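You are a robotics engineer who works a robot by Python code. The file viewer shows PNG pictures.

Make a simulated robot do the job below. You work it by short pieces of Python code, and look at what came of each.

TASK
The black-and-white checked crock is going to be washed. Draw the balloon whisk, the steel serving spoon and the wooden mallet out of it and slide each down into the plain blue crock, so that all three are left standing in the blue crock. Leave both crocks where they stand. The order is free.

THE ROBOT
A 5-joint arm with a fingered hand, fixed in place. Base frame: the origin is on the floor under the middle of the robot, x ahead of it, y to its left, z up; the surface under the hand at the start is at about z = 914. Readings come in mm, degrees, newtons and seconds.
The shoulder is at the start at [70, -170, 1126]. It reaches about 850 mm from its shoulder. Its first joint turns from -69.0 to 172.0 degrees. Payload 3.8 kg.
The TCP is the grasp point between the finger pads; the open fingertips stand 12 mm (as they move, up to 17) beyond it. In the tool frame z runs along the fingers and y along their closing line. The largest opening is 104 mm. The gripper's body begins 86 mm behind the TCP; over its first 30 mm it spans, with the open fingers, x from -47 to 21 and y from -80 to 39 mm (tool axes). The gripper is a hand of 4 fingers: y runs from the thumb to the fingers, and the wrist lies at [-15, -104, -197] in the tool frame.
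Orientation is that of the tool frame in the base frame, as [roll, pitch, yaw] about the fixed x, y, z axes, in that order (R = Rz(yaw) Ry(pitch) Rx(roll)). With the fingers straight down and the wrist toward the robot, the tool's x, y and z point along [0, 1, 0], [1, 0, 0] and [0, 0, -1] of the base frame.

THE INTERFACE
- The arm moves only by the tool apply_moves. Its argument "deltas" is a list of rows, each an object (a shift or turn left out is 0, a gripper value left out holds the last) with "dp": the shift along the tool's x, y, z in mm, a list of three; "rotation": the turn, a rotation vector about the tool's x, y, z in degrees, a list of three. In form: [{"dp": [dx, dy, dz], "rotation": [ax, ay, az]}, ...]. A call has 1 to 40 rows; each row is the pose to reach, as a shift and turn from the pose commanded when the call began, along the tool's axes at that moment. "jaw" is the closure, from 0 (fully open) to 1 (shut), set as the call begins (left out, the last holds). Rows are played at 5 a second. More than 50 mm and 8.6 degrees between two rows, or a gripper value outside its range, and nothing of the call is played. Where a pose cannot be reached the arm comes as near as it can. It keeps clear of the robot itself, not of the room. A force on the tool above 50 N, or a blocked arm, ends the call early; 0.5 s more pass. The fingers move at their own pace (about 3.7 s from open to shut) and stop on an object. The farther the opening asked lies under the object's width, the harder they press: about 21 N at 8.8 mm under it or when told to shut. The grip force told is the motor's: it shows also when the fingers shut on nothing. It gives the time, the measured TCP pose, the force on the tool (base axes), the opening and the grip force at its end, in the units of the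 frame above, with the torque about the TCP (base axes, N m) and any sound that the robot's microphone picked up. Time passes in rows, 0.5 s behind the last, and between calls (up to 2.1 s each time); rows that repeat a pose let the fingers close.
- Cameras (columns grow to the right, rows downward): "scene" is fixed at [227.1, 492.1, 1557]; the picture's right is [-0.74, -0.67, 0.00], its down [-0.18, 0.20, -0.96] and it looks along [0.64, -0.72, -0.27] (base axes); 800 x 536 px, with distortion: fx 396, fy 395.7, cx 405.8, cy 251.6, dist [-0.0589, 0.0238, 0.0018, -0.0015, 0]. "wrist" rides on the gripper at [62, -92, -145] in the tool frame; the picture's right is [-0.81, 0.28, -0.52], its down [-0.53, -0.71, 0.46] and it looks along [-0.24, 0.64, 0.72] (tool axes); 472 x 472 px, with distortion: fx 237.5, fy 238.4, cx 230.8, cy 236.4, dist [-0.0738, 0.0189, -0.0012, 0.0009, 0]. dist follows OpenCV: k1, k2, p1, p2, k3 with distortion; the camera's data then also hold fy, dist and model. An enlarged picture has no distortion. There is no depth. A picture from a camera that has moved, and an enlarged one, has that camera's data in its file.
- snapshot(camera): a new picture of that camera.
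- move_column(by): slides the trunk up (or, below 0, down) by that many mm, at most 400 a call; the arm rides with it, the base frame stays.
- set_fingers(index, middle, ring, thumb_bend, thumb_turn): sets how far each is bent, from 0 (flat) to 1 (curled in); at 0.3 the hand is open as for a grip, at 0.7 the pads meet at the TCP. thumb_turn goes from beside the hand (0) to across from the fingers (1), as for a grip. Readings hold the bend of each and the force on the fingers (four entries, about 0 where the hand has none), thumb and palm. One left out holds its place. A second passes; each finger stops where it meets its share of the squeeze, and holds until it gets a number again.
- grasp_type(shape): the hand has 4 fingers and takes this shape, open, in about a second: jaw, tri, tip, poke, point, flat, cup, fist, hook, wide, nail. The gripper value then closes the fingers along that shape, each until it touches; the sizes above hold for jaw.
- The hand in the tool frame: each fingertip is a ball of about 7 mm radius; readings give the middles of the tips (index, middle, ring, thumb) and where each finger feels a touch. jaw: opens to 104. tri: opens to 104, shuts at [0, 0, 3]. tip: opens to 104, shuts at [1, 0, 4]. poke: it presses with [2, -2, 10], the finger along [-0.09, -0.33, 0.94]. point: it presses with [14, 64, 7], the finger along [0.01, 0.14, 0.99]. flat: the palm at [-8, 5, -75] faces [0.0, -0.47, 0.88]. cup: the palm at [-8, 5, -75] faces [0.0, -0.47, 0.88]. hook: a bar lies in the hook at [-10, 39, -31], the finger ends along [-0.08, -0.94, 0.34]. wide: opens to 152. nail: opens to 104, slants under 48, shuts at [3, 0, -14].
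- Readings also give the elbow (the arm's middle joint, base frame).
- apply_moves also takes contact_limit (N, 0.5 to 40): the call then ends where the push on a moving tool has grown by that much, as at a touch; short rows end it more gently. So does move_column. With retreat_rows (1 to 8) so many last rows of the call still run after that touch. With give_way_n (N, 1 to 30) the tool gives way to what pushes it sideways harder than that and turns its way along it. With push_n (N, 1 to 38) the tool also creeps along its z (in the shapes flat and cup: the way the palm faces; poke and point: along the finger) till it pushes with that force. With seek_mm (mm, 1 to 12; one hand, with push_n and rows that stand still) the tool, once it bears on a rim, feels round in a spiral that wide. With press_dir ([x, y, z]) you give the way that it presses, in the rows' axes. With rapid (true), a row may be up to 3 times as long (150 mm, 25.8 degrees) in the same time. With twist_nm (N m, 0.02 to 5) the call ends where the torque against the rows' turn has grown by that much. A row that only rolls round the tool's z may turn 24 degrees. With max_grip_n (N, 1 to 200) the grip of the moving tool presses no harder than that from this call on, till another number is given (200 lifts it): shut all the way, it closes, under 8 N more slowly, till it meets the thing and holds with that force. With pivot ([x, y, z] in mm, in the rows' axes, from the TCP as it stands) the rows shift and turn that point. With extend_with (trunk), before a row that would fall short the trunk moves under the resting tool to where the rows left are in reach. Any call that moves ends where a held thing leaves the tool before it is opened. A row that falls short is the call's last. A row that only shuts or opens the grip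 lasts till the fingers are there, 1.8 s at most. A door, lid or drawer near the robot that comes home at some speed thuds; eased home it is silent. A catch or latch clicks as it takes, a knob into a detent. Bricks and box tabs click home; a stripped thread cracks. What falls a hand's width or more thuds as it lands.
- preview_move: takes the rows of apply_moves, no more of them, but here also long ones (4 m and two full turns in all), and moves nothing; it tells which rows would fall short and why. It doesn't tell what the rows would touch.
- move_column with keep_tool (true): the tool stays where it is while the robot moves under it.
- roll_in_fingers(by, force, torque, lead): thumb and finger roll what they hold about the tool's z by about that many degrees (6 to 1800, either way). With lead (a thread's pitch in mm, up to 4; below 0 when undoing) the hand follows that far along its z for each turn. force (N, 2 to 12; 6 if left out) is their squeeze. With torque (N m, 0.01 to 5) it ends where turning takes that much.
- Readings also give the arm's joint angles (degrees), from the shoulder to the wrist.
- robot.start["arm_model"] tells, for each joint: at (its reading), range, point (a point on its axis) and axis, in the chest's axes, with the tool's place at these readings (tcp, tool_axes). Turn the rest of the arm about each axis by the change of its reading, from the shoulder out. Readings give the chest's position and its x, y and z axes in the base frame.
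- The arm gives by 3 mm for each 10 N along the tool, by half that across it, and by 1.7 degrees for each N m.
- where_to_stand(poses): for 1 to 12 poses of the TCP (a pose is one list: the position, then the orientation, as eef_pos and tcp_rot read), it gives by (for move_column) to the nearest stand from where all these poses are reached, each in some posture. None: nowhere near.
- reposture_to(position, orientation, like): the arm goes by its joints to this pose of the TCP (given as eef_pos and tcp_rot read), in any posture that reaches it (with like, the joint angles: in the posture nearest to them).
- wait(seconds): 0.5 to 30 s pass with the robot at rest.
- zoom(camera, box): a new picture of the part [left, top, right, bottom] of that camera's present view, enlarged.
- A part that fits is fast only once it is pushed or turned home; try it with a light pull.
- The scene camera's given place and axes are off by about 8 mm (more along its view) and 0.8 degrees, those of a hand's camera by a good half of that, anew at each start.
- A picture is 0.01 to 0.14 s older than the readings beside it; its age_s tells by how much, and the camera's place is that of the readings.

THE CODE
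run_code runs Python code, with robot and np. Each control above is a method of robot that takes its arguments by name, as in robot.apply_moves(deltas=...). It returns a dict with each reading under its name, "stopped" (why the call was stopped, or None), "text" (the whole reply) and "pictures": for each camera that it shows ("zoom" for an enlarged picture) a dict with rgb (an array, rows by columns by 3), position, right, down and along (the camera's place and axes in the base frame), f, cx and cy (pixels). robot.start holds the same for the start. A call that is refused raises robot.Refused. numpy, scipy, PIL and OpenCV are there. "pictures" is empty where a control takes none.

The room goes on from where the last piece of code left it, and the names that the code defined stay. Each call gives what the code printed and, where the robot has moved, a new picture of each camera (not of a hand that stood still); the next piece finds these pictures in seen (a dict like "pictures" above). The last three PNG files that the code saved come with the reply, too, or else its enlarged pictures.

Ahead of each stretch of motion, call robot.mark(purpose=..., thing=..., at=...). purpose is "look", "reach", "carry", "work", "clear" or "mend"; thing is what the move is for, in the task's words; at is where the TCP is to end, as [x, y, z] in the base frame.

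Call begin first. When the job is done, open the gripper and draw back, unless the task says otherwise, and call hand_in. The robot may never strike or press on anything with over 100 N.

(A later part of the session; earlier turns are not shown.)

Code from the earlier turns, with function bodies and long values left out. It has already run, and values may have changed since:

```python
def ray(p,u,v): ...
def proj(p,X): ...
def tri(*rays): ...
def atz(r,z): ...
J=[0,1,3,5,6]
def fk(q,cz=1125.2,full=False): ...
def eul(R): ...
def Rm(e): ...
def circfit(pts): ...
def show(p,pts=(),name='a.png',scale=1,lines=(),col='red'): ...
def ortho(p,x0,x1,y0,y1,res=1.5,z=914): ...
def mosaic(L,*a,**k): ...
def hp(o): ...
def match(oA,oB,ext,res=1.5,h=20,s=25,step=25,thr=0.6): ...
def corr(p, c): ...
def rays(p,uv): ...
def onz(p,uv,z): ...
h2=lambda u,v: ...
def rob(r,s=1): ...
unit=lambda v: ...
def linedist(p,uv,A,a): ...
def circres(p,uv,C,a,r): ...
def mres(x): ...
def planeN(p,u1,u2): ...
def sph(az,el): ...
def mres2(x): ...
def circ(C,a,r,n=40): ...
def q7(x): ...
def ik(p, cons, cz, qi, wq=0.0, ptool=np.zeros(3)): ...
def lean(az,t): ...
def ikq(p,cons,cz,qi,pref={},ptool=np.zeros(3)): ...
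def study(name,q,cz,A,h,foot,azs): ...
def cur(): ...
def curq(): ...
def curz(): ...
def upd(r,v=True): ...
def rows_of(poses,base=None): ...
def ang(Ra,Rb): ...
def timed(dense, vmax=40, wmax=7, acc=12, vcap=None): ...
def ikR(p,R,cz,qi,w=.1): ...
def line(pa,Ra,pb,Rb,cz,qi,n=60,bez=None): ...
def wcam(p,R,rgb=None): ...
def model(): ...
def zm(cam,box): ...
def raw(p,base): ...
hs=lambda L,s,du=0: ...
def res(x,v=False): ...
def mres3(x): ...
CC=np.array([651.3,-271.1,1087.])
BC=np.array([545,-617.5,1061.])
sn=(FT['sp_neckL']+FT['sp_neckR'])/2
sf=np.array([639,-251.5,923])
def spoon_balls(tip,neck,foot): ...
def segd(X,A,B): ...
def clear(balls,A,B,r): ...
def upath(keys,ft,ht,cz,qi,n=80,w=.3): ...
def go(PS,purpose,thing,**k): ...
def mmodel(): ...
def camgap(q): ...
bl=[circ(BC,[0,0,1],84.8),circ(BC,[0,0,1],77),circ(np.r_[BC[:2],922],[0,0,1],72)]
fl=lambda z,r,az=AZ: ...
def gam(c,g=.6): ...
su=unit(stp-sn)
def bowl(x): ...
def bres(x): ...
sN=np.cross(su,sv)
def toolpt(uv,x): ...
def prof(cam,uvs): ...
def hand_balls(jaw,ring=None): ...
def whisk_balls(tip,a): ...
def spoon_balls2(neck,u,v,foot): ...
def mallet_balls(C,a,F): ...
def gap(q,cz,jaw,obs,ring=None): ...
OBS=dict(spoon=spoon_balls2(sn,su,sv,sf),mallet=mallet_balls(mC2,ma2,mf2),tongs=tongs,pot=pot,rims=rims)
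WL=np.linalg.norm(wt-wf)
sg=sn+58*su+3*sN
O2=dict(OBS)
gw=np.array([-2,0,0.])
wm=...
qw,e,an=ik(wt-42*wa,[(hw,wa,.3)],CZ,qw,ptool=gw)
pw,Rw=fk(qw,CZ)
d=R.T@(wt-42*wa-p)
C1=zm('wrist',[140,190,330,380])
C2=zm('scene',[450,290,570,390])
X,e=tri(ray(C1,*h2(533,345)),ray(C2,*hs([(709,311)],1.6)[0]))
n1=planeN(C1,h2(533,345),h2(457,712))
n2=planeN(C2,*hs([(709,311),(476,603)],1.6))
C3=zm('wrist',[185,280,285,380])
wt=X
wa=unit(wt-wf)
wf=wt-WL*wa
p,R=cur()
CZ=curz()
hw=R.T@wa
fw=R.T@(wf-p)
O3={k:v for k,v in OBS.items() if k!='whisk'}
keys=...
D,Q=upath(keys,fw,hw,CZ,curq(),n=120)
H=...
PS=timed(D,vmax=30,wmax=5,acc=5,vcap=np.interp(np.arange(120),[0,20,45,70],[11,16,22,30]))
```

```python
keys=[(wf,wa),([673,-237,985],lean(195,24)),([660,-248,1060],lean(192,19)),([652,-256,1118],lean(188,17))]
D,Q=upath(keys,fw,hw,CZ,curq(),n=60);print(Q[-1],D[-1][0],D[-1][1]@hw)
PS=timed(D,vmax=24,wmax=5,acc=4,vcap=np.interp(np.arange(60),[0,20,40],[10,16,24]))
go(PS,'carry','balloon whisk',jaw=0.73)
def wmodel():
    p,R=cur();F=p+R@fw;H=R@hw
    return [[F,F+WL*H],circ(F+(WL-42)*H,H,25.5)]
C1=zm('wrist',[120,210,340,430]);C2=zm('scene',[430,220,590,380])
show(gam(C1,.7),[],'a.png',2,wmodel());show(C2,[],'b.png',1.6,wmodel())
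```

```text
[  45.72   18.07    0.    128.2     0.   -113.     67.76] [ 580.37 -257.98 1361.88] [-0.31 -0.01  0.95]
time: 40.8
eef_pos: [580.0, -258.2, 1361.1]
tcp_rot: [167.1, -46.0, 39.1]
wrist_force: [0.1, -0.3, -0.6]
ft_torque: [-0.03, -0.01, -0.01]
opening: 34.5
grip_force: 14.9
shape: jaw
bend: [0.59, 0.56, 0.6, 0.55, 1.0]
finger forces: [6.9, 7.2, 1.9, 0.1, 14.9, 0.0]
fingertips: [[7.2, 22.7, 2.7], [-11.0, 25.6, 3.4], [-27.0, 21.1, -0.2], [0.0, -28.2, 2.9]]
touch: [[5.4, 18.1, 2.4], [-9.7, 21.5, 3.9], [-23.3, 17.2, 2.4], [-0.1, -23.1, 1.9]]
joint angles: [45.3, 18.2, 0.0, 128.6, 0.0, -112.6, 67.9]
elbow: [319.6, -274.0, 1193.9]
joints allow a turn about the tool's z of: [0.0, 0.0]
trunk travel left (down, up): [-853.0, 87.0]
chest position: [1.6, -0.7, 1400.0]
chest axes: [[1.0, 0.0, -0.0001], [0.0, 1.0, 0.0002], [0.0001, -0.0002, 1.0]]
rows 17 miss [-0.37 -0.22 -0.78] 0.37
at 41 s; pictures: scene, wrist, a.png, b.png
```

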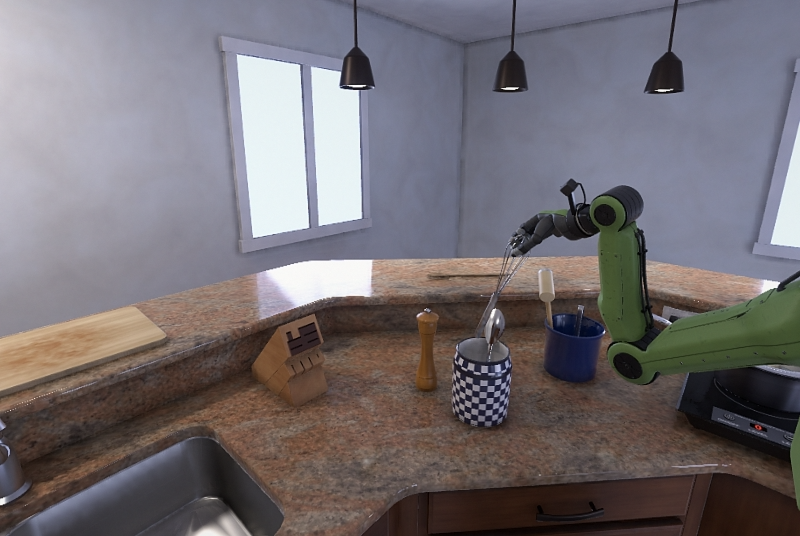

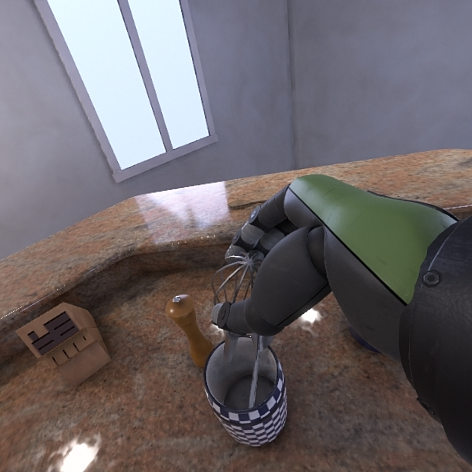

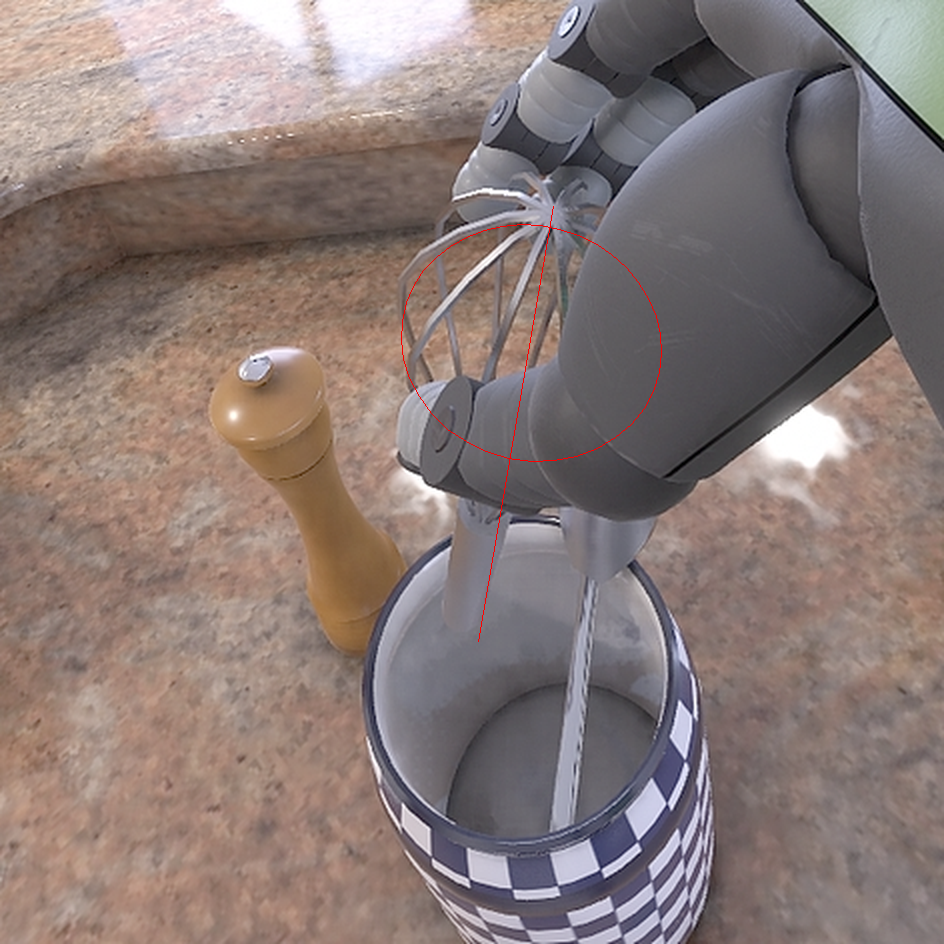

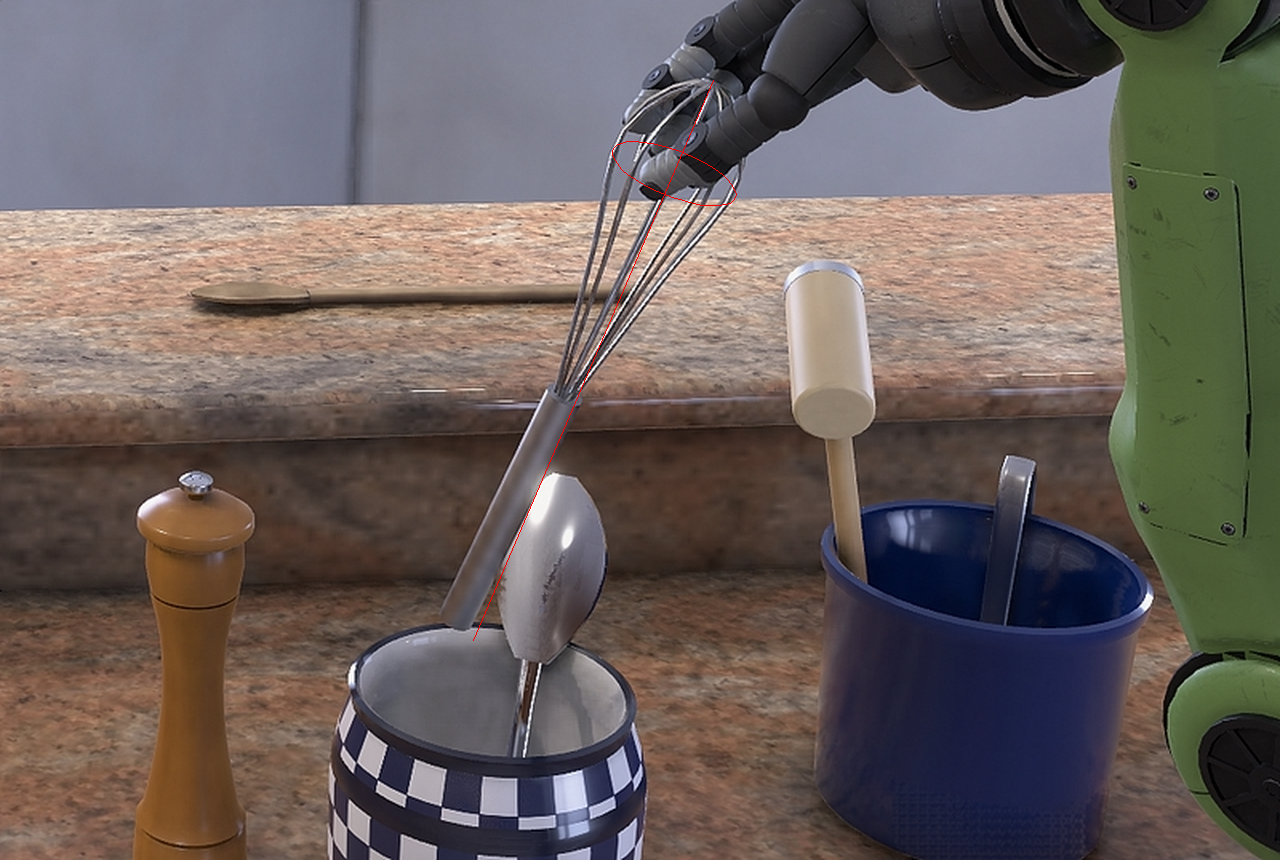

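```python
p,R=cur();CZ=curz()
F,e=tri(ray(C1,*h2(460,617)),ray(C2,*hs([(457,620)],1.6)[0]));T,e2=tri(ray(C1,*h2(549,216)),ray(C2,*hs([(712,86)],1.6)[0]));print(F,e,T,e2,np.linalg.norm(T-F))
WL=np.linalg.norm(T-F);fw=R.T@(F-p);hw=R.T@unit(T-F);print(hw)
def wcheck(D,Q,st=7):
  for (pp,RR),q in list(zip(D,Q))[::st]+[(D[-1],Q[-1])]: 
    F=pp+RR@fw;H=RR@hw;wb=whisk_balls(F+WL*H,H)
    cl={k:int(min(np.linalg.norm(c-o)-r-ro for c,r in wb for o,ro in O3[k])) for k in('spoon','rims','mallet')}
    print(q[J].round(),pp.round(),F.round(),H,cl,gap(q,CZ,.7,O3))
keys=[(F,R@hw),([655,-330,1188],lean(160,21)),([610,-430,1180],lean(140,23)),([552,-545,1130],lean(118,19)),(fl(1088,20,115),lean(105,16))]
D,Q=upath(keys,fw,hw,CZ,curq(),n=90);wcheck(D,Q)
print()
for az in(100,110):
    keys=[(fl(1088,20,115),D[-1][1]@hw),(fl(1000,28,az),lean(az,13.5)),(fl(924,33,az),lean(az,12))]
    D2,Q2=upath(keys,fw,hw,CZ,Q[-1],n=40);wcheck(D2,Q2,13)
```

```text
[ 661.78 -257.17 1124.49] [0.2, 0.2] [ 562.29 -258.85 1387.36] [0.2, 0.2] 281.0673800576041
[ 0.48 -0.02 -0.88]
[  45.   18.  128. -113.   68.] [ 580. -258. 1361.] [ 662. -257. 1124.] [-0.35 -0.01  0.94] {'spoon': 60, 'rims': 48, 'mallet': 265} {'spoon': 201, 'mallet': 289, 'tongs': 420, 'pot': 237, 'rims': 224}
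[  47.   19.  132. -113.   61.] [ 568. -258. 1387.] [ 661. -280. 1155.] [-0.4   0.08  0.91] {'spoon': 53, 'rims': 75, 'mallet': 245} {'spoon': 230, 'mallet': 310, 'tongs': 416, 'pot': 233, 'rims': 222}
[  48.   21.  135. -113.   59.] [ 555. -265. 1404.] [ 659. -304. 1179.] [-0.44  0.15  0.89] {'spoon': 47, 'rims': 86, 'mallet': 222} {'spoon': 249, 'mallet': 307, 'tongs': 409, 'pot': 224, 'rims': 225}
[  48.   23.  135. -113.   58.] [ 552. -280. 1410.] [ 655. -330. 1188.] [-0.44  0.2   0.88] {'spoon': 33, 'rims': 91, 'mallet': 198} {'spoon': 255, 'mallet': 301, 'tongs': 401, 'pot': 214, 'rims': 230}
[  48.   26.  135. -113.   58.] [ 548. -298. 1409.] [ 646. -359. 1187.] [-0.42  0.24  0.88] {'spoon': 23, 'rims': 92, 'mallet': 169} {'spoon': 254, 'mallet': 297, 'tongs': 392, 'pot': 201, 'rims': 239}
[  45.   30.  137. -113.   60.] [ 536. -316. 1404.] [ 631. -389. 1185.] [-0.41  0.29  0.87] {'spoon': 37, 'rims': 102, 'mallet': 137} {'spoon': 256, 'mallet': 292, 'tongs': 384, 'pot': 185, 'rims': 256}
[  43.   34.  138. -113.   63.] [ 524. -336. 1398.] [ 615. -420. 1181.] [-0.39  0.33  0.86] {'spoon': 65, 'rims': 118, 'mallet': 105} {'spoon': 259, 'mallet': 280, 'tongs': 377, 'pot': 171, 'rims': 261}
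[  41.   39.  138. -113.   66.] [ 516. -357. 1393.] [ 601. -448. 1176.] [-0.37  0.36  0.86] {'spoon': 94, 'rims': 137, 'mallet': 77} {'spoon': 255, 'mallet': 268, 'tongs': 374, 'pot': 162, 'rims': 262}
[  39.   42.  137. -113.   68.] [ 512. -379. 1385.] [ 586. -476. 1166.] [-0.32  0.39  0.86] {'spoon': 122, 'rims': 118, 'mallet': 51} {'spoon': 250, 'mallet': 253, 'tongs': 374, 'pot': 157, 'rims': 265}
[  38.   45.  133. -113.   70.] [ 513. -404. 1376.] [ 571. -504. 1153.] [-0.26  0.4   0.88] {'spoon': 149, 'rims': 93, 'mallet': 32} {'spoon': 242, 'mallet': 235, 'tongs': 366, 'pot': 154, 'rims': 268}
[  39.   46.  127. -113.   70.] [ 520. -435. 1367.] [ 558. -530. 1138.] [-0.18  0.39  0.9 ] {'spoon': 173, 'rims': 72, 'mallet': 26} {'spoon': 236, 'mallet': 214, 'tongs': 340, 'pot': 153, 'rims': 270}
[  40.   48.  119. -113.   74.] [ 526. -476. 1359.] [ 548. -556. 1123.] [-0.12  0.33  0.94] {'spoon': 197, 'rims': 58, 'mallet': 32} {'spoon': 238, 'mallet': 194, 'tongs': 308, 'pot': 152, 'rims': 273}
[  39.   51.  113. -112.   83.] [ 522. -516. 1344.] [ 541. -582. 1103.] [-0.1   0.28  0.96] {'spoon': 222, 'rims': 52, 'mallet': 43} {'spoon': 246, 'mallet': 177, 'tongs': 276, 'pot': 152, 'rims': 261}
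[  38.   52.  109. -110.   85.] [ 525. -536. 1330.] [ 537. -599. 1088.] [-0.07  0.27  0.96] {'spoon': 235, 'rims': 54, 'mallet': 51} {'spoon': 247, 'mallet': 158, 'tongs': 254, 'pot': 153, 'rims': 247}

[  38.   52.  109. -110.   85.] [ 525. -536. 1330.] [ 537. -599. 1088.] [-0.07  0.27  0.96] {'spoon': 235, 'rims': 54, 'mallet': 51} {'spoon': 247, 'mallet': 158, 'tongs': 254, 'pot': 153, 'rims': 247}
[  32.   50.  107. -106.   89.] [ 534. -536. 1278.] [ 540. -593. 1034.] [-0.05  0.24  0.97] {'spoon': 212, 'rims': 34, 'mallet': 44} {'spoon': 213, 'mallet': 110, 'tongs': 210, 'pot': 136, 'rims': 195}
[  25.   50.  105. -100.   94.] [ 537. -536. 1224.] [ 540. -588.  979.] [-0.04  0.22  0.97] {'spoon': 193, 'rims': 17, 'mallet': 37} {'spoon': 191, 'mallet': 69, 'tongs': 170, 'pot': 103, 'rims': 142}
[ 18.  49. 103. -93.  98.] [ 537. -537. 1170.] [ 539. -585.  924.] [-0.04  0.2   0.98] {'spoon': 184, 'rims': 9, 'mallet': 31} {'spoon': 178, 'mallet': 40, 'tongs': 137, 'pot': 73, 'rims': 88}
[ 18.  49. 103. -93.  98.] [ 537. -537. 1170.] [ 539. -585.  924.] [-0.04  0.2   0.98] {'spoon': 184, 'rims': 9, 'mallet': 31} {'spoon': 178, 'mallet': 40, 'tongs': 137, 'pot': 73, 'rims': 88}
[  38.   52.  109. -110.   85.] [ 525. -536. 1330.] [ 537. -599. 1088.] [-0.07  0.27  0.96] {'spoon': 235, 'rims': 54, 'mallet': 51} {'spoon': 247, 'mallet': 158, 'tongs': 254, 'pot': 153, 'rims': 247}
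[  30.   52.  109. -107.   95.] [ 522. -539. 1278.] [ 536. -594. 1034.] [-0.08  0.23  0.97] {'spoon': 220, 'rims': 34, 'mallet': 50} {'spoon': 221, 'mallet': 115, 'tongs': 210, 'pot': 126, 'rims': 194}
[  22.   52.  108. -103.  102.] [ 521. -541. 1224.] [ 535. -590.  979.] [-0.08  0.21  0.97] {'spoon': 205, 'rims': 17, 'mallet': 42} {'spoon': 202, 'mallet': 78, 'tongs': 171, 'pot': 86, 'rims': 140}
[ 16.  51. 105. -95. 105.] [ 522. -542. 1170.] [ 534. -586.  924.] [-0.07  0.2   0.98] {'spoon': 195, 'rims': 9, 'mallet': 35} {'spoon': 189, 'mallet': 57, 'tongs': 139, 'pot': 57, 'rims': 86}
[ 16.  51. 105. -95. 105.] [ 522. -542. 1170.] [ 534. -586.  924.] [-0.07  0.2   0.98] {'spoon': 195, 'rims': 9, 'mallet': 35} {'spoon': 189, 'mallet': 57, 'tongs': 139, 'pot': 57, 'rims': 86}
at 41 s; pictures: none, as the robot has not moved
```

```python
CZ=1470
keys=[(F+[0,0,70],R@hw),([635,-345,1194],lean(165,17)),([590,-445,1175],lean(145,16)),([540,-545,1130],lean(122,15)),(fl(1088,26,115),lean(110,13))]
D,Q=upath(keys,fw,hw,CZ,curq(),n=90);wcheck(D,Q)
for az in(108,):
    keys=[(fl(1088,26,115),D[-1][1]@hw),(fl(1000,32,az),lean(az,12.5)),(fl(924,35,az),lean(az,12))]
    D2,Q2=upath(keys,fw,hw,CZ,Q[-1],n=40);wcheck(D2,Q2,13)
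qs=ikq(sg,[([0,-1,0],sN,.1)],CZ,[60,18,0,57,0,-105,73],ptool=np.array([-1,0,3.]));pp,RR=fk(qs,CZ);print('spoon',qs[J],RR.T@sN,RR.T@su,gap(qs,CZ,.5,O3,0))
fs=RR.T@(sf-pp);hsn=RR.T@unit(sn-sf);ns=RR.T@sN
q,e,an=ik(CC+[0,-20,30],[(hsn,lean(-90,10),.3)],CZ,qs,ptool=fs);print('out',q[J],an)
for az in (195,205,215):
  for z in(1088,924):
    q,e,an=ik(fl(z,42,az),[(hsn,lean(az,12),.3)],CZ,qs,ptool=fs);pp,RR=fk(q,CZ);n=-RR@ns;print(az,q[J].round(),an,pp.round(),'faces',np.degrees(np.arctan2(n[1],n[0]))%360,gap(q,CZ,.6,O2,0))
```

```text
[  45.   18.  128. -113.   68.] [ 580. -258. 1431.] [ 662. -257. 1194.] [-0.35 -0.01  0.94] {'spoon': 93, 'rims': 107, 'mallet': 270} {'spoon': 263, 'mallet': 332, 'tongs': 440, 'pot': 253, 'rims': 256}
[  45.   21.  129. -113.   67.] [ 575. -275. 1432.] [ 654. -286. 1194.] [-0.34  0.04  0.94] {'spoon': 71, 'rims': 107, 'mallet': 240} {'spoon': 263, 'mallet': 326, 'tongs': 431, 'pot': 241, 'rims': 262}
[  44.   23.  130. -113.   66.] [ 567. -291. 1431.] [ 645. -315. 1194.] [-0.34  0.09  0.94] {'spoon': 50, 'rims': 99, 'mallet': 211} {'spoon': 264, 'mallet': 319, 'tongs': 423, 'pot': 229, 'rims': 269}
[  43.   26.  131. -113.   67.] [ 559. -308. 1430.] [ 636. -344. 1194.] [-0.33  0.14  0.93] {'spoon': 38, 'rims': 98, 'mallet': 183} {'spoon': 265, 'mallet': 309, 'tongs': 416, 'pot': 218, 'rims': 279}
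[  41.   30.  132. -113.   68.] [ 551. -326. 1427.] [ 624. -372. 1192.] [-0.32  0.18  0.93] {'spoon': 41, 'rims': 102, 'mallet': 154} {'spoon': 267, 'mallet': 298, 'tongs': 410, 'pot': 207, 'rims': 291}
[  40.   33.  132. -113.   70.] [ 543. -346. 1421.] [ 612. -400. 1187.] [-0.3   0.22  0.93] {'spoon': 57, 'rims': 111, 'mallet': 126} {'spoon': 267, 'mallet': 285, 'tongs': 405, 'pot': 197, 'rims': 299}
[  38.   37.  131. -113.   73.] [ 536. -367. 1415.] [ 599. -427. 1180.] [-0.28  0.24  0.93] {'spoon': 80, 'rims': 125, 'mallet': 98} {'spoon': 265, 'mallet': 272, 'tongs': 403, 'pot': 190, 'rims': 300}
[  36.   40.  130. -113.   76.] [ 531. -389. 1408.] [ 586. -454. 1172.] [-0.24  0.26  0.93] {'spoon': 105, 'rims': 135, 'mallet': 73} {'spoon': 261, 'mallet': 258, 'tongs': 396, 'pot': 187, 'rims': 302}
[  34.   43.  129. -113.   78.] [ 525. -412. 1400.] [ 571. -480. 1163.] [-0.21  0.28  0.94] {'spoon': 133, 'rims': 112, 'mallet': 53} {'spoon': 258, 'mallet': 245, 'tongs': 377, 'pot': 186, 'rims': 307}
[  32.   46.  127. -113.   82.] [ 520. -436. 1390.] [ 556. -505. 1152.] [-0.17  0.29  0.94] {'spoon': 160, 'rims': 90, 'mallet': 40} {'spoon': 255, 'mallet': 231, 'tongs': 355, 'pot': 186, 'rims': 308}
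[  31.   48.  123. -113.   87.] [ 517. -466. 1379.] [ 544. -530. 1139.] [-0.14  0.27  0.95] {'spoon': 185, 'rims': 72, 'mallet': 38} {'spoon': 255, 'mallet': 216, 'tongs': 331, 'pot': 187, 'rims': 300}
[  31.   51.  117. -113.   94.] [ 514. -501. 1367.] [ 538. -555. 1123.] [-0.12  0.23  0.97] {'spoon': 207, 'rims': 59, 'mallet': 42} {'spoon': 260, 'mallet': 201, 'tongs': 303, 'pot': 189, 'rims': 283}
[  29.   52.  112. -110.   97.] [ 516. -528. 1348.] [ 535. -578. 1104.] [-0.1   0.22  0.97] {'spoon': 226, 'rims': 50, 'mallet': 48} {'spoon': 258, 'mallet': 180, 'tongs': 275, 'pot': 179, 'rims': 263}
[  29.   52.  108. -107.   98.] [ 520. -545. 1333.] [ 534. -594. 1088.] [-0.08  0.21  0.97] {'spoon': 238, 'rims': 50, 'mallet': 53} {'spoon': 256, 'mallet': 161, 'tongs': 253, 'pot': 166, 'rims': 248}
[  29.   52.  108. -107.   98.] [ 520. -545. 1333.] [ 534. -594. 1088.] [-0.08  0.21  0.97] {'spoon': 238, 'rims': 50, 'mallet': 53} {'spoon': 256, 'mallet': 161, 'tongs': 253, 'pot': 166, 'rims': 248}
[  21.   51.  107. -100.  102.] [ 523. -541. 1279.] [ 535. -589. 1033.] [-0.07  0.21  0.98] {'spoon': 221, 'rims': 30, 'mallet': 51} {'spoon': 222, 'mallet': 115, 'tongs': 210, 'pot': 127, 'rims': 194}
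[ 14.  50. 105. -92. 104.] [ 525. -539. 1224.] [ 535. -586.  979.] [-0.07  0.2   0.98] {'spoon': 202, 'rims': 15, 'mallet': 42} {'spoon': 199, 'mallet': 77, 'tongs': 170, 'pot': 92, 'rims': 141}
[  7.  49. 101. -81. 105.] [ 525. -538. 1170.] [ 534. -584.  924.] [-0.06  0.2   0.98] {'spoon': 192, 'rims': 7, 'mallet': 36} {'spoon': 187, 'mallet': 51, 'tongs': 138, 'pot': 62, 'rims': 87}
[  7.  49. 101. -81. 105.] [ 525. -538. 1170.] [ 534. -584.  924.] [-0.06  0.2   0.98] {'spoon': 192, 'rims': 7, 'mallet': 36} {'spoon': 187, 'mallet': 51, 'tongs': 138, 'pot': 62, 'rims': 87}
spoon [ 64.14  17.46  31.68 -93.16  64.82] [ 0. -1.  0.] [ 0.03 -0.   -1.  ] {'spoon': 19, 'mallet': 115, 'tongs': 286, 'pot': 276, 'rims': 36}
out [  68.09   18.23   67.17 -113.     34.3 ] [2.0]
195 [  65.   52.   50. -113.   75.] [5.5] [ 472. -659. 1318.] faces 239.45169112524405 {'mallet': 177, 'tongs': 221, 'pot': 146, 'rims': 235, 'whisk': 144}
195 [  67.   46.   14. -100.  127.] [0.0] [ 455. -642. 1153.] faces 187.69343566208295 {'mallet': 122, 'tongs': 96, 'pot': -2, 'rims': 79, 'whisk': 68}
205 [  66.   53.   48. -113.   79.] [2.3] [ 468. -665. 1317.] faces 234.94261508264475 {'mallet': 180, 'tongs': 222, 'pot': 144, 'rims': 235, 'whisk': 148}
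205 [ 64.  47.  20. -97. 112.] [0.0] [ 461. -657. 1153.] faces 203.8890334222813 {'mallet': 123, 'tongs': 91, 'pot': 26, 'rims': 79, 'whisk': 75}
215 [  67.   53.   46. -111.   78.] [0.0] [ 470. -672. 1317.] faces 236.35545790123422 {'mallet': 180, 'tongs': 220, 'pot': 149, 'rims': 235, 'whisk': 152}
215 [ 62.  48.  21. -91.  97.] [0.0] [ 469. -672. 1153.] faces 219.91420236800246 {'mallet': 123, 'tongs': 85, 'pot': 57, 'rims': 79, 'whisk': 81}
at 41 s; pictures: none, as the robot has not moved
```

```python
p,R=cur()
robot.mark(purpose='carry',thing='balloon whisk',at=[float(x) for x in p+[0,0,60]])
r=upd(robot.move_column(by=60),False);print(r['stopped'],r['eef_pos'],r['finger forces'])
p,R=cur();CZ=curz()
keys=[(p+R@fw,R@hw),([632,-345,1186],lean(165,17)),([586,-445,1170],lean(145,16)),([538,-545,1128],lean(122,15)),(fl(1088,26,115),lean(110,13))]
D,Q=upath(keys,fw,hw,CZ,curq(),n=90);wcheck(D,Q,10)
if r['stopped'] is None:
    go(timed(D,vmax=30,wmax=5,acc=6),'carry','balloon whisk')
C1=zm('wrist',[120,230,350,460]);C2=zm('scene',[500,220,660,390])
show(gam(C1,.7),[],'a.png',2,wmodel()+bl);show(C2,[],'b.png',1.6,wmodel())
```

```text
None [579.4, -258.7, 1420.8] [6.8, 7.2, 1.9, 0.1, 15.0, 0.0]
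[  45.   18.  128. -113.   68.] [ 579. -259. 1421.] [ 661. -257. 1184.] [-0.35 -0.01  0.94] {'spoon': 87, 'rims': 98, 'mallet': 268} {'spoon': 254, 'mallet': 329, 'tongs': 436, 'pot': 249, 'rims': 250}
[  44.   22.  131. -113.   66.] [ 567. -279. 1422.] [ 649. -298. 1186.] [-0.35  0.07  0.93] {'spoon': 57, 'rims': 95, 'mallet': 227} {'spoon': 256, 'mallet': 320, 'tongs': 424, 'pot': 232, 'rims': 259}
[  42.   26.  133. -113.   66.] [ 554. -302. 1420.] [ 635. -339. 1186.] [-0.35  0.15  0.93] {'spoon': 35, 'rims': 89, 'mallet': 186} {'spoon': 259, 'mallet': 307, 'tongs': 413, 'pot': 215, 'rims': 273}
[  40.   31.  134. -113.   69.] [ 541. -327. 1416.] [ 618. -378. 1183.] [-0.34  0.21  0.92] {'spoon': 42, 'rims': 98, 'mallet': 146} {'spoon': 262, 'mallet': 292, 'tongs': 404, 'pot': 198, 'rims': 293}
[  37.   36.  135. -113.   72.] [ 529. -355. 1408.] [ 599. -418. 1176.] [-0.31  0.25  0.92] {'spoon': 72, 'rims': 116, 'mallet': 107} {'spoon': 264, 'mallet': 275, 'tongs': 400, 'pot': 187, 'rims': 293}
[  35.   41.  133. -113.   75.] [ 522. -384. 1400.] [ 581. -456. 1167.] [-0.26  0.29  0.92] {'spoon': 109, 'rims': 129, 'mallet': 72} {'spoon': 258, 'mallet': 257, 'tongs': 394, 'pot': 182, 'rims': 298}
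[  32.   45.  131. -113.   79.] [ 515. -416. 1388.] [ 559. -493. 1154.] [-0.2   0.32  0.93] {'spoon': 148, 'rims': 97, 'mallet': 47} {'spoon': 253, 'mallet': 239, 'tongs': 367, 'pot': 181, 'rims': 302}
[  31.   48.  125. -113.   84.] [ 514. -457. 1375.] [ 542. -530. 1137.] [-0.14  0.3   0.94] {'spoon': 184, 'rims': 70, 'mallet': 41} {'spoon': 250, 'mallet': 216, 'tongs': 333, 'pot': 181, 'rims': 299}
[  32.   51.  115. -113.   94.] [ 514. -512. 1359.] [ 536. -564. 1115.] [-0.11  0.23  0.97] {'spoon': 215, 'rims': 53, 'mallet': 46} {'spoon': 259, 'mallet': 193, 'tongs': 291, 'pot': 183, 'rims': 274}
[  30.   52.  108. -108.   97.] [ 520. -545. 1333.] [ 534. -594. 1088.] [-0.08  0.21  0.97] {'spoon': 238, 'rims': 50, 'mallet': 53} {'spoon': 256, 'mallet': 161, 'tongs': 253, 'pot': 166, 'rims': 248}
time: 46.8
eef_pos: [521.4, -543.5, 1334.5]
tcp_rot: [168.2, -35.0, -5.6]
wrist_force: [0.1, 0.2, -1.1]
ft_torque: [-0.02, -0.05, 0.03]
opening: 34.1
grip_force: 14.6
shape: jaw
bend: [0.59, 0.56, 0.6, 0.55, 1.0]
finger forces: [6.5, 7.6, 2.5, 0.1, 14.2, 0.1]
fingertips: [[6.5, 21.4, 3.8], [-9.9, 24.6, 4.0], [-26.5, 21.0, 1.4], [0.0, -28.2, 2.9]]
touch: [[3.6, 17.9, 2.5], [-10.2, 22.1, 3.6], [-23.5, 17.0, 2.0], [-0.6, -22.9, 2.1]]
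joint angles: [30.4, 51.8, 0.0, 107.7, 0.0, -108.4, 96.6]
elbow: [199.4, -433.3, 1292.8]
joints allow a turn about the tool's z of: [0.0, 0.0]
trunk travel left (down, up): [-913.0, 27.0]
chest position: [-0.4, 0.2, 1459.1]
chest axes: [[1.0, 0.0, -0.0001], [0.0, 1.0, 0.0004], [0.0001, -0.0004, 1.0]]
rows 18 miss [1.11 1.98 1.27] 0.19
at 47 s; pictures: scene, wrist, a.png, b.png
```

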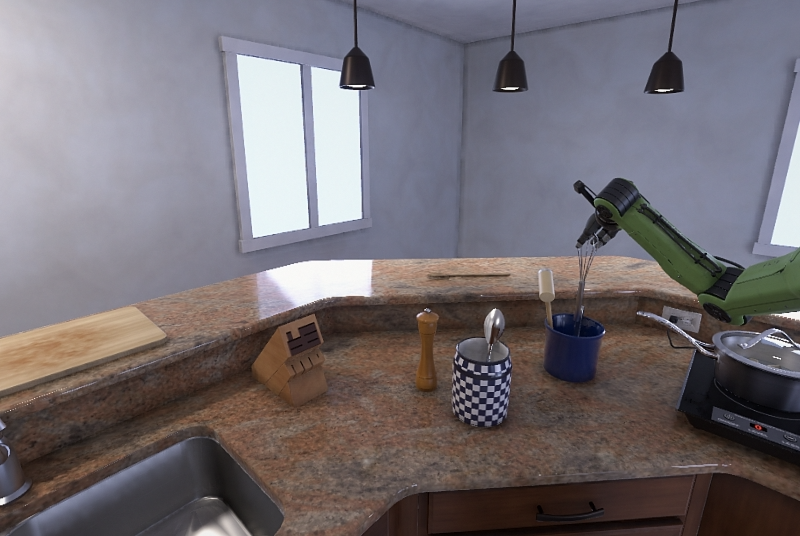

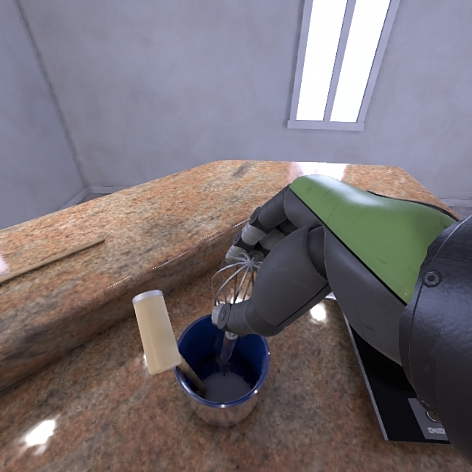

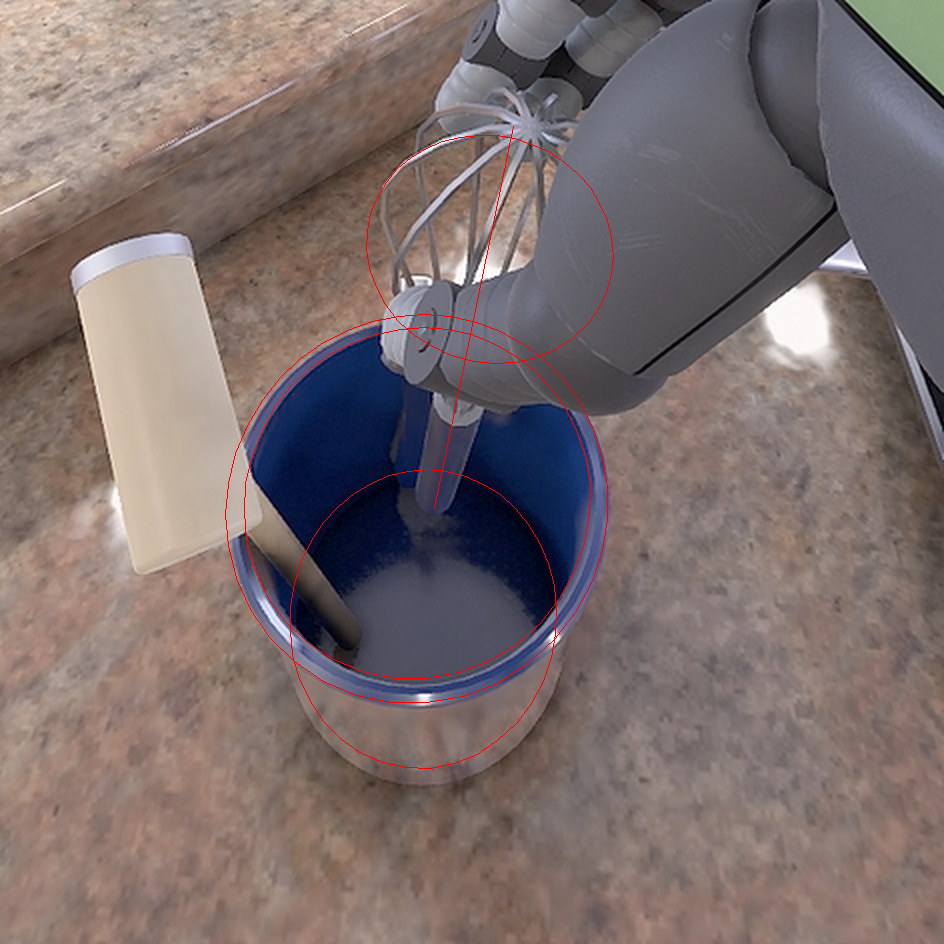

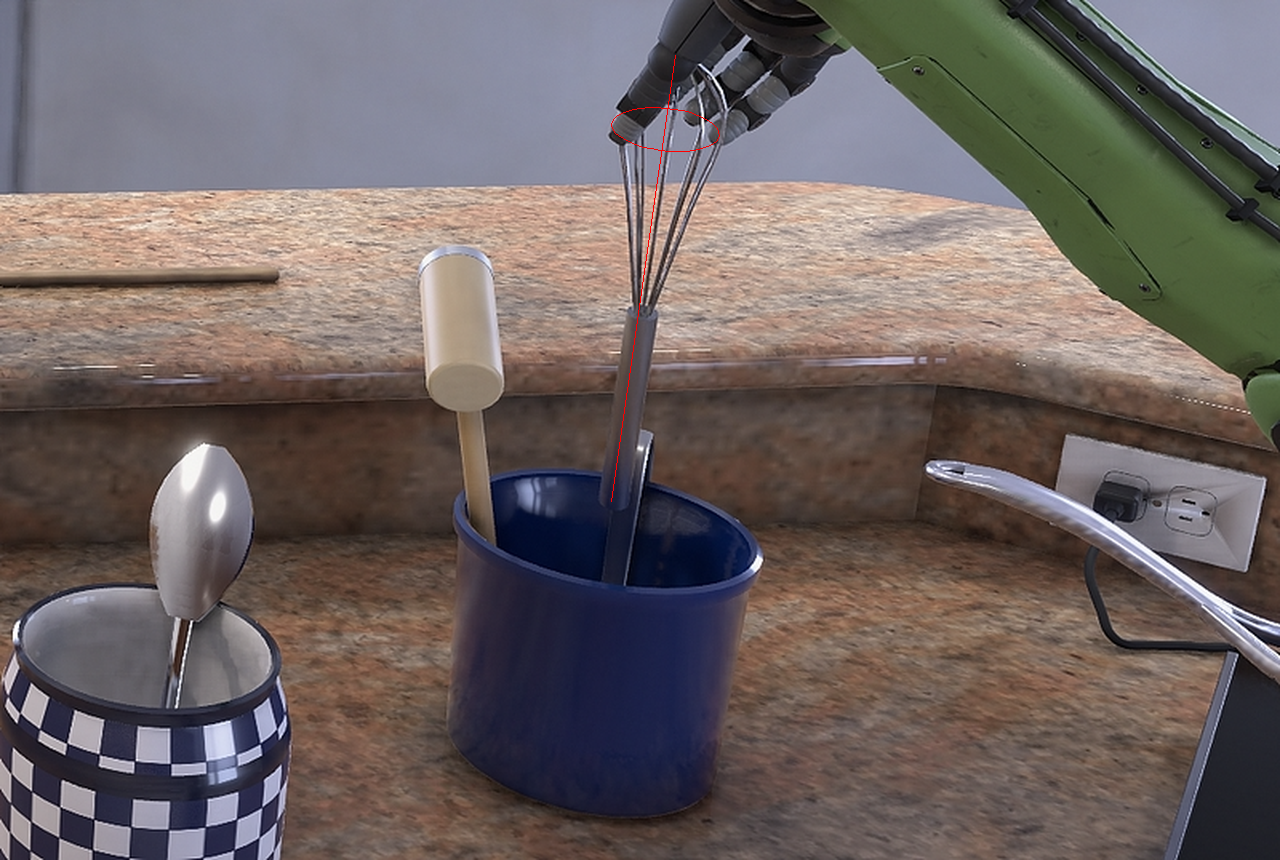

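```python
p,R=cur();CZ=curz();F=p+R@fw
o,d=ray(C1,*h2(526,127));T0_=F+WL*(R@hw);T=o+d*((T0_-o)@d);print(T-T0_);hw=R.T@unit(T-F)
az=110
keys=[(F,R@hw),(fl(1010,33,az),lean(az,12.5)),(fl(936,37,az),lean(az,12))]
D,Q=upath(keys,fw,hw,CZ,curq(),n=60);wcheck(D,Q,20)
r=go(timed(D,vmax=22,wmax=4,acc=5),'carry','balloon whisk')
p,R=cur();print(p+R@fw,R@hw)
if r and r['stopped'] is None:
    D,Q=upath([(p+R@fw,R@hw),(fl(920,37.5,az),lean(az,12))],fw,hw,CZ,curq(),n=8)
    go(D[1:],'carry','balloon whisk',contact_limit=1.5)
p,R=cur();F=p+R@fw;H=R@hw;print(F,H,np.linalg.norm((F+H*(1061-F[2])/H[2]-BC)[:2]))
C1=zm('wrist',[80,190,360,470]);C2=zm('scene',[510,260,670,390])
show(gam(C1,.7),[],'a.png',2,wmodel()+bl);show(C2,[],'b.png',1.6,wmodel())
```

```text
[-2.06 -0.02  0.11]
[  31.   52.  108. -108.   96.] [ 521. -543. 1334.] [ 535. -592. 1089.] [-0.08  0.21  0.97] {'spoon': 236, 'rims': 49, 'mallet': 52} {'spoon': 255, 'mallet': 162, 'tongs': 255, 'pot': 168, 'rims': 250}
[  23.   51.  107. -103.  101.] [ 523. -541. 1283.] [ 534. -588. 1037.] [-0.08  0.21  0.98] {'spoon': 223, 'rims': 29, 'mallet': 53} {'spoon': 224, 'mallet': 119, 'tongs': 214, 'pot': 129, 'rims': 198}
[ 16.  50. 106. -95. 104.] [ 523. -539. 1231.] [ 533. -585.  985.] [-0.07  0.2   0.98] {'spoon': 205, 'rims': 15, 'mallet': 46} {'spoon': 202, 'mallet': 82, 'tongs': 176, 'pot': 94, 'rims': 147}
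[ 10.  50. 104. -86. 105.] [ 523. -537. 1182.] [ 532. -583.  936.] [-0.07  0.2   0.98] {'spoon': 194, 'rims': 3, 'mallet': 40} {'spoon': 189, 'mallet': 57, 'tongs': 147, 'pot': 66, 'rims': 98}
time: 49.6
eef_pos: [523.4, -538.6, 1181.7]
tcp_rot: [168.4, -32.4, 3.0]
wrist_force: [0.0, 0.1, -0.7]
ft_torque: [0.0, 0.02, 0.02]
opening: 34.1
grip_force: 14.4
shape: jaw
bend: [0.59, 0.56, 0.6, 0.55, 1.0]
finger forces: [6.2, 7.2, 2.4, 0.1, 14.5, 0.0]
fingertips: [[6.5, 21.4, 3.8], [-9.9, 24.6, 4.0], [-28.2, 20.3, 1.0], [0.0, -28.2, 2.9]]
touch: [[3.8, 18.3, 2.3], [-10.5, 21.1, 4.3], [-23.5, 17.3, 1.9], [0.0, -23.1, 2.1]]
joint angles: [9.5, 49.9, 0.0, 103.3, 0.0, -86.2, 105.6]
elbow: [135.1, -429.8, 1250.4]
joints allow a turn about the tool's z of: [30.0, -40.0]
trunk travel left (down, up): [-913.0, 27.0]
chest position: [-0.3, 0.3, 1459.1]
chest axes: [[1.0, 0.0, -0.0002], [0.0, 1.0, 0.0004], [0.0002, -0.0004, 1.0]]
rows 12 miss [ 0.78 -1.53 -0.25] 0.16
[ 533.07 -584.15  935.72] [-0.07  0.19  0.98]
time: 51.5
eef_pos: [523.0, -536.5, 1170.8]
tcp_rot: [168.0, -32.0, 4.8]
wrist_force: [-0.1, 0.0, -0.1]
ft_torque: [-0.04, 0.03, 0.0]
opening: 34.1
grip_force: 14.5
shape: jaw
bend: [0.59, 0.56, 0.61, 0.55, 1.0]
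finger forces: [6.1, 7.0, 2.3, 0.0, 13.9, 0.0]
fingertips: [[6.5, 21.4, 3.8], [-9.9, 24.6, 4.0], [-28.2, 20.3, 1.0], [1.3, -28.2, 3.0]]
touch: [[4.3, 18.6, 2.4], [-9.8, 20.0, 3.7], [-24.1, 16.0, 2.9], [0.4, -22.7, 1.5]]
joint angles: [8.0, 49.9, 0.0, 103.1, 0.0, -84.1, 105.3]
elbow: [133.6, -431.4, 1248.3]
joints allow a turn about the tool's z of: [20.0, -40.0]
trunk travel left (down, up): [-912.0, 28.0]
chest position: [1.2, -1.1, 1460.1]
chest axes: [[1.0, 0.0, -0.0003], [0.0, 1.0, 0.0005], [0.0003, -0.0005, 1.0]]
stopped in row 7: the force on the tool changed by as much as was asked; the commanded pose now lies on the row's line, as far along as the tool got
rows 7 miss [ 0.43 -0.19  4.9 ] 0.66
[ 532.33 -583.35  925.06] [-0.07  0.2   0.98] 65.76548522984025
at 51 s; pictures: scene, wrist, a.png, b.png
```

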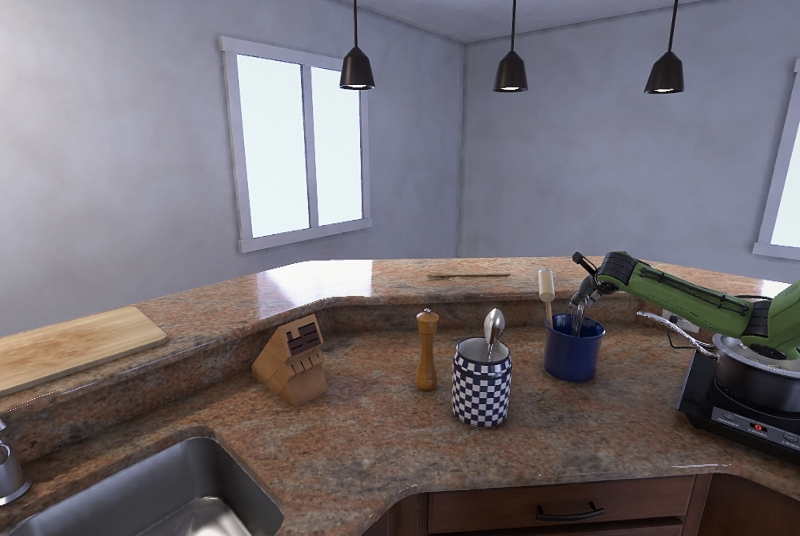

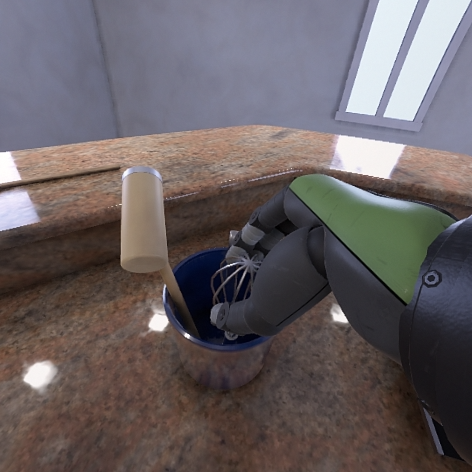

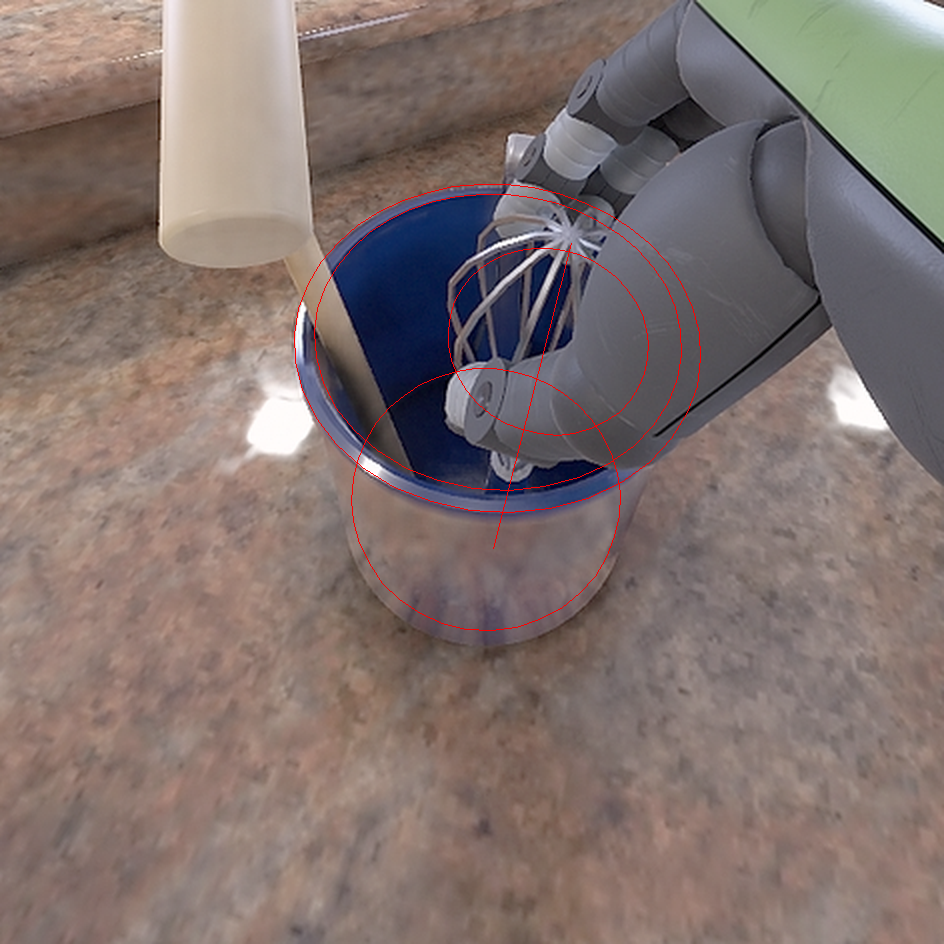

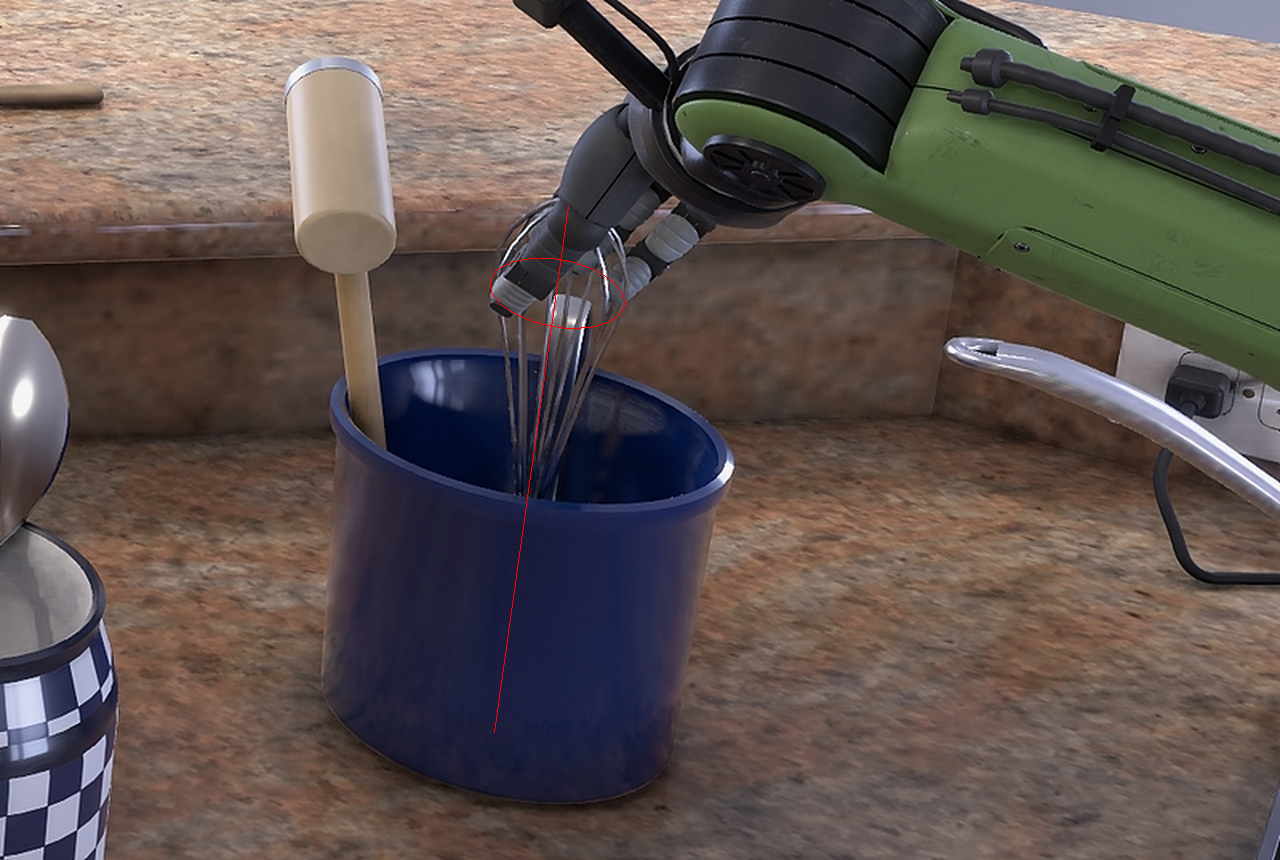

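```python
p,R=cur()
robot.mark(purpose='clear',thing='balloon whisk',at=[float(x) for x in p])
r=upd(robot.apply_moves(deltas=[{}]*3,jaw=0.2))
C1=zm('wrist',[80,190,360,470]);C2=zm('scene',[510,260,670,390])
show(gam(C1,.7),[],'a.png',2,wmodel()+bl);show(C2,[],'b.png',1.6,wmodel())
```

```text
time: 53.2
eef_pos: [521.2, -535.8, 1171.3]
tcp_rot: [168.2, -31.9, 4.7]
wrist_force: [0.4, 0.5, -0.5]
mean force: [0.04, 0.06, -0.08]
ft_torque: [0.01, 0.02, 0.01]
opening: 85.3
grip_force: 0.1
shape: jaw
bend: [0.38, 0.38, 0.38, 0.37, 0.98]
finger forces: [0.0, 0.0, 0.1, 0.0, 0.0, 0.1]
fingertips: [[6.4, 49.5, 4.2], [-11.3, 48.5, 3.8], [-28.0, 49.3, 0.1], [0.3, -50.1, 3.1]]
joint angles: [8.0, 49.8, 0.0, 103.1, 0.0, -84.0, 105.3]
elbow: [133.6, -431.4, 1248.3]
joints allow a turn about the tool's z of: [20.0, -40.0]
trunk travel left (down, up): [-912.0, 28.0]
chest position: [0.8, -0.8, 1460.1]
chest axes: [[1.0, 0.0, 0.0], [0.0, 1.0, 0.0003], [0.0, -0.0003, 1.0]]
at 53 s; pictures: scene, wrist, a.png, b.png
```

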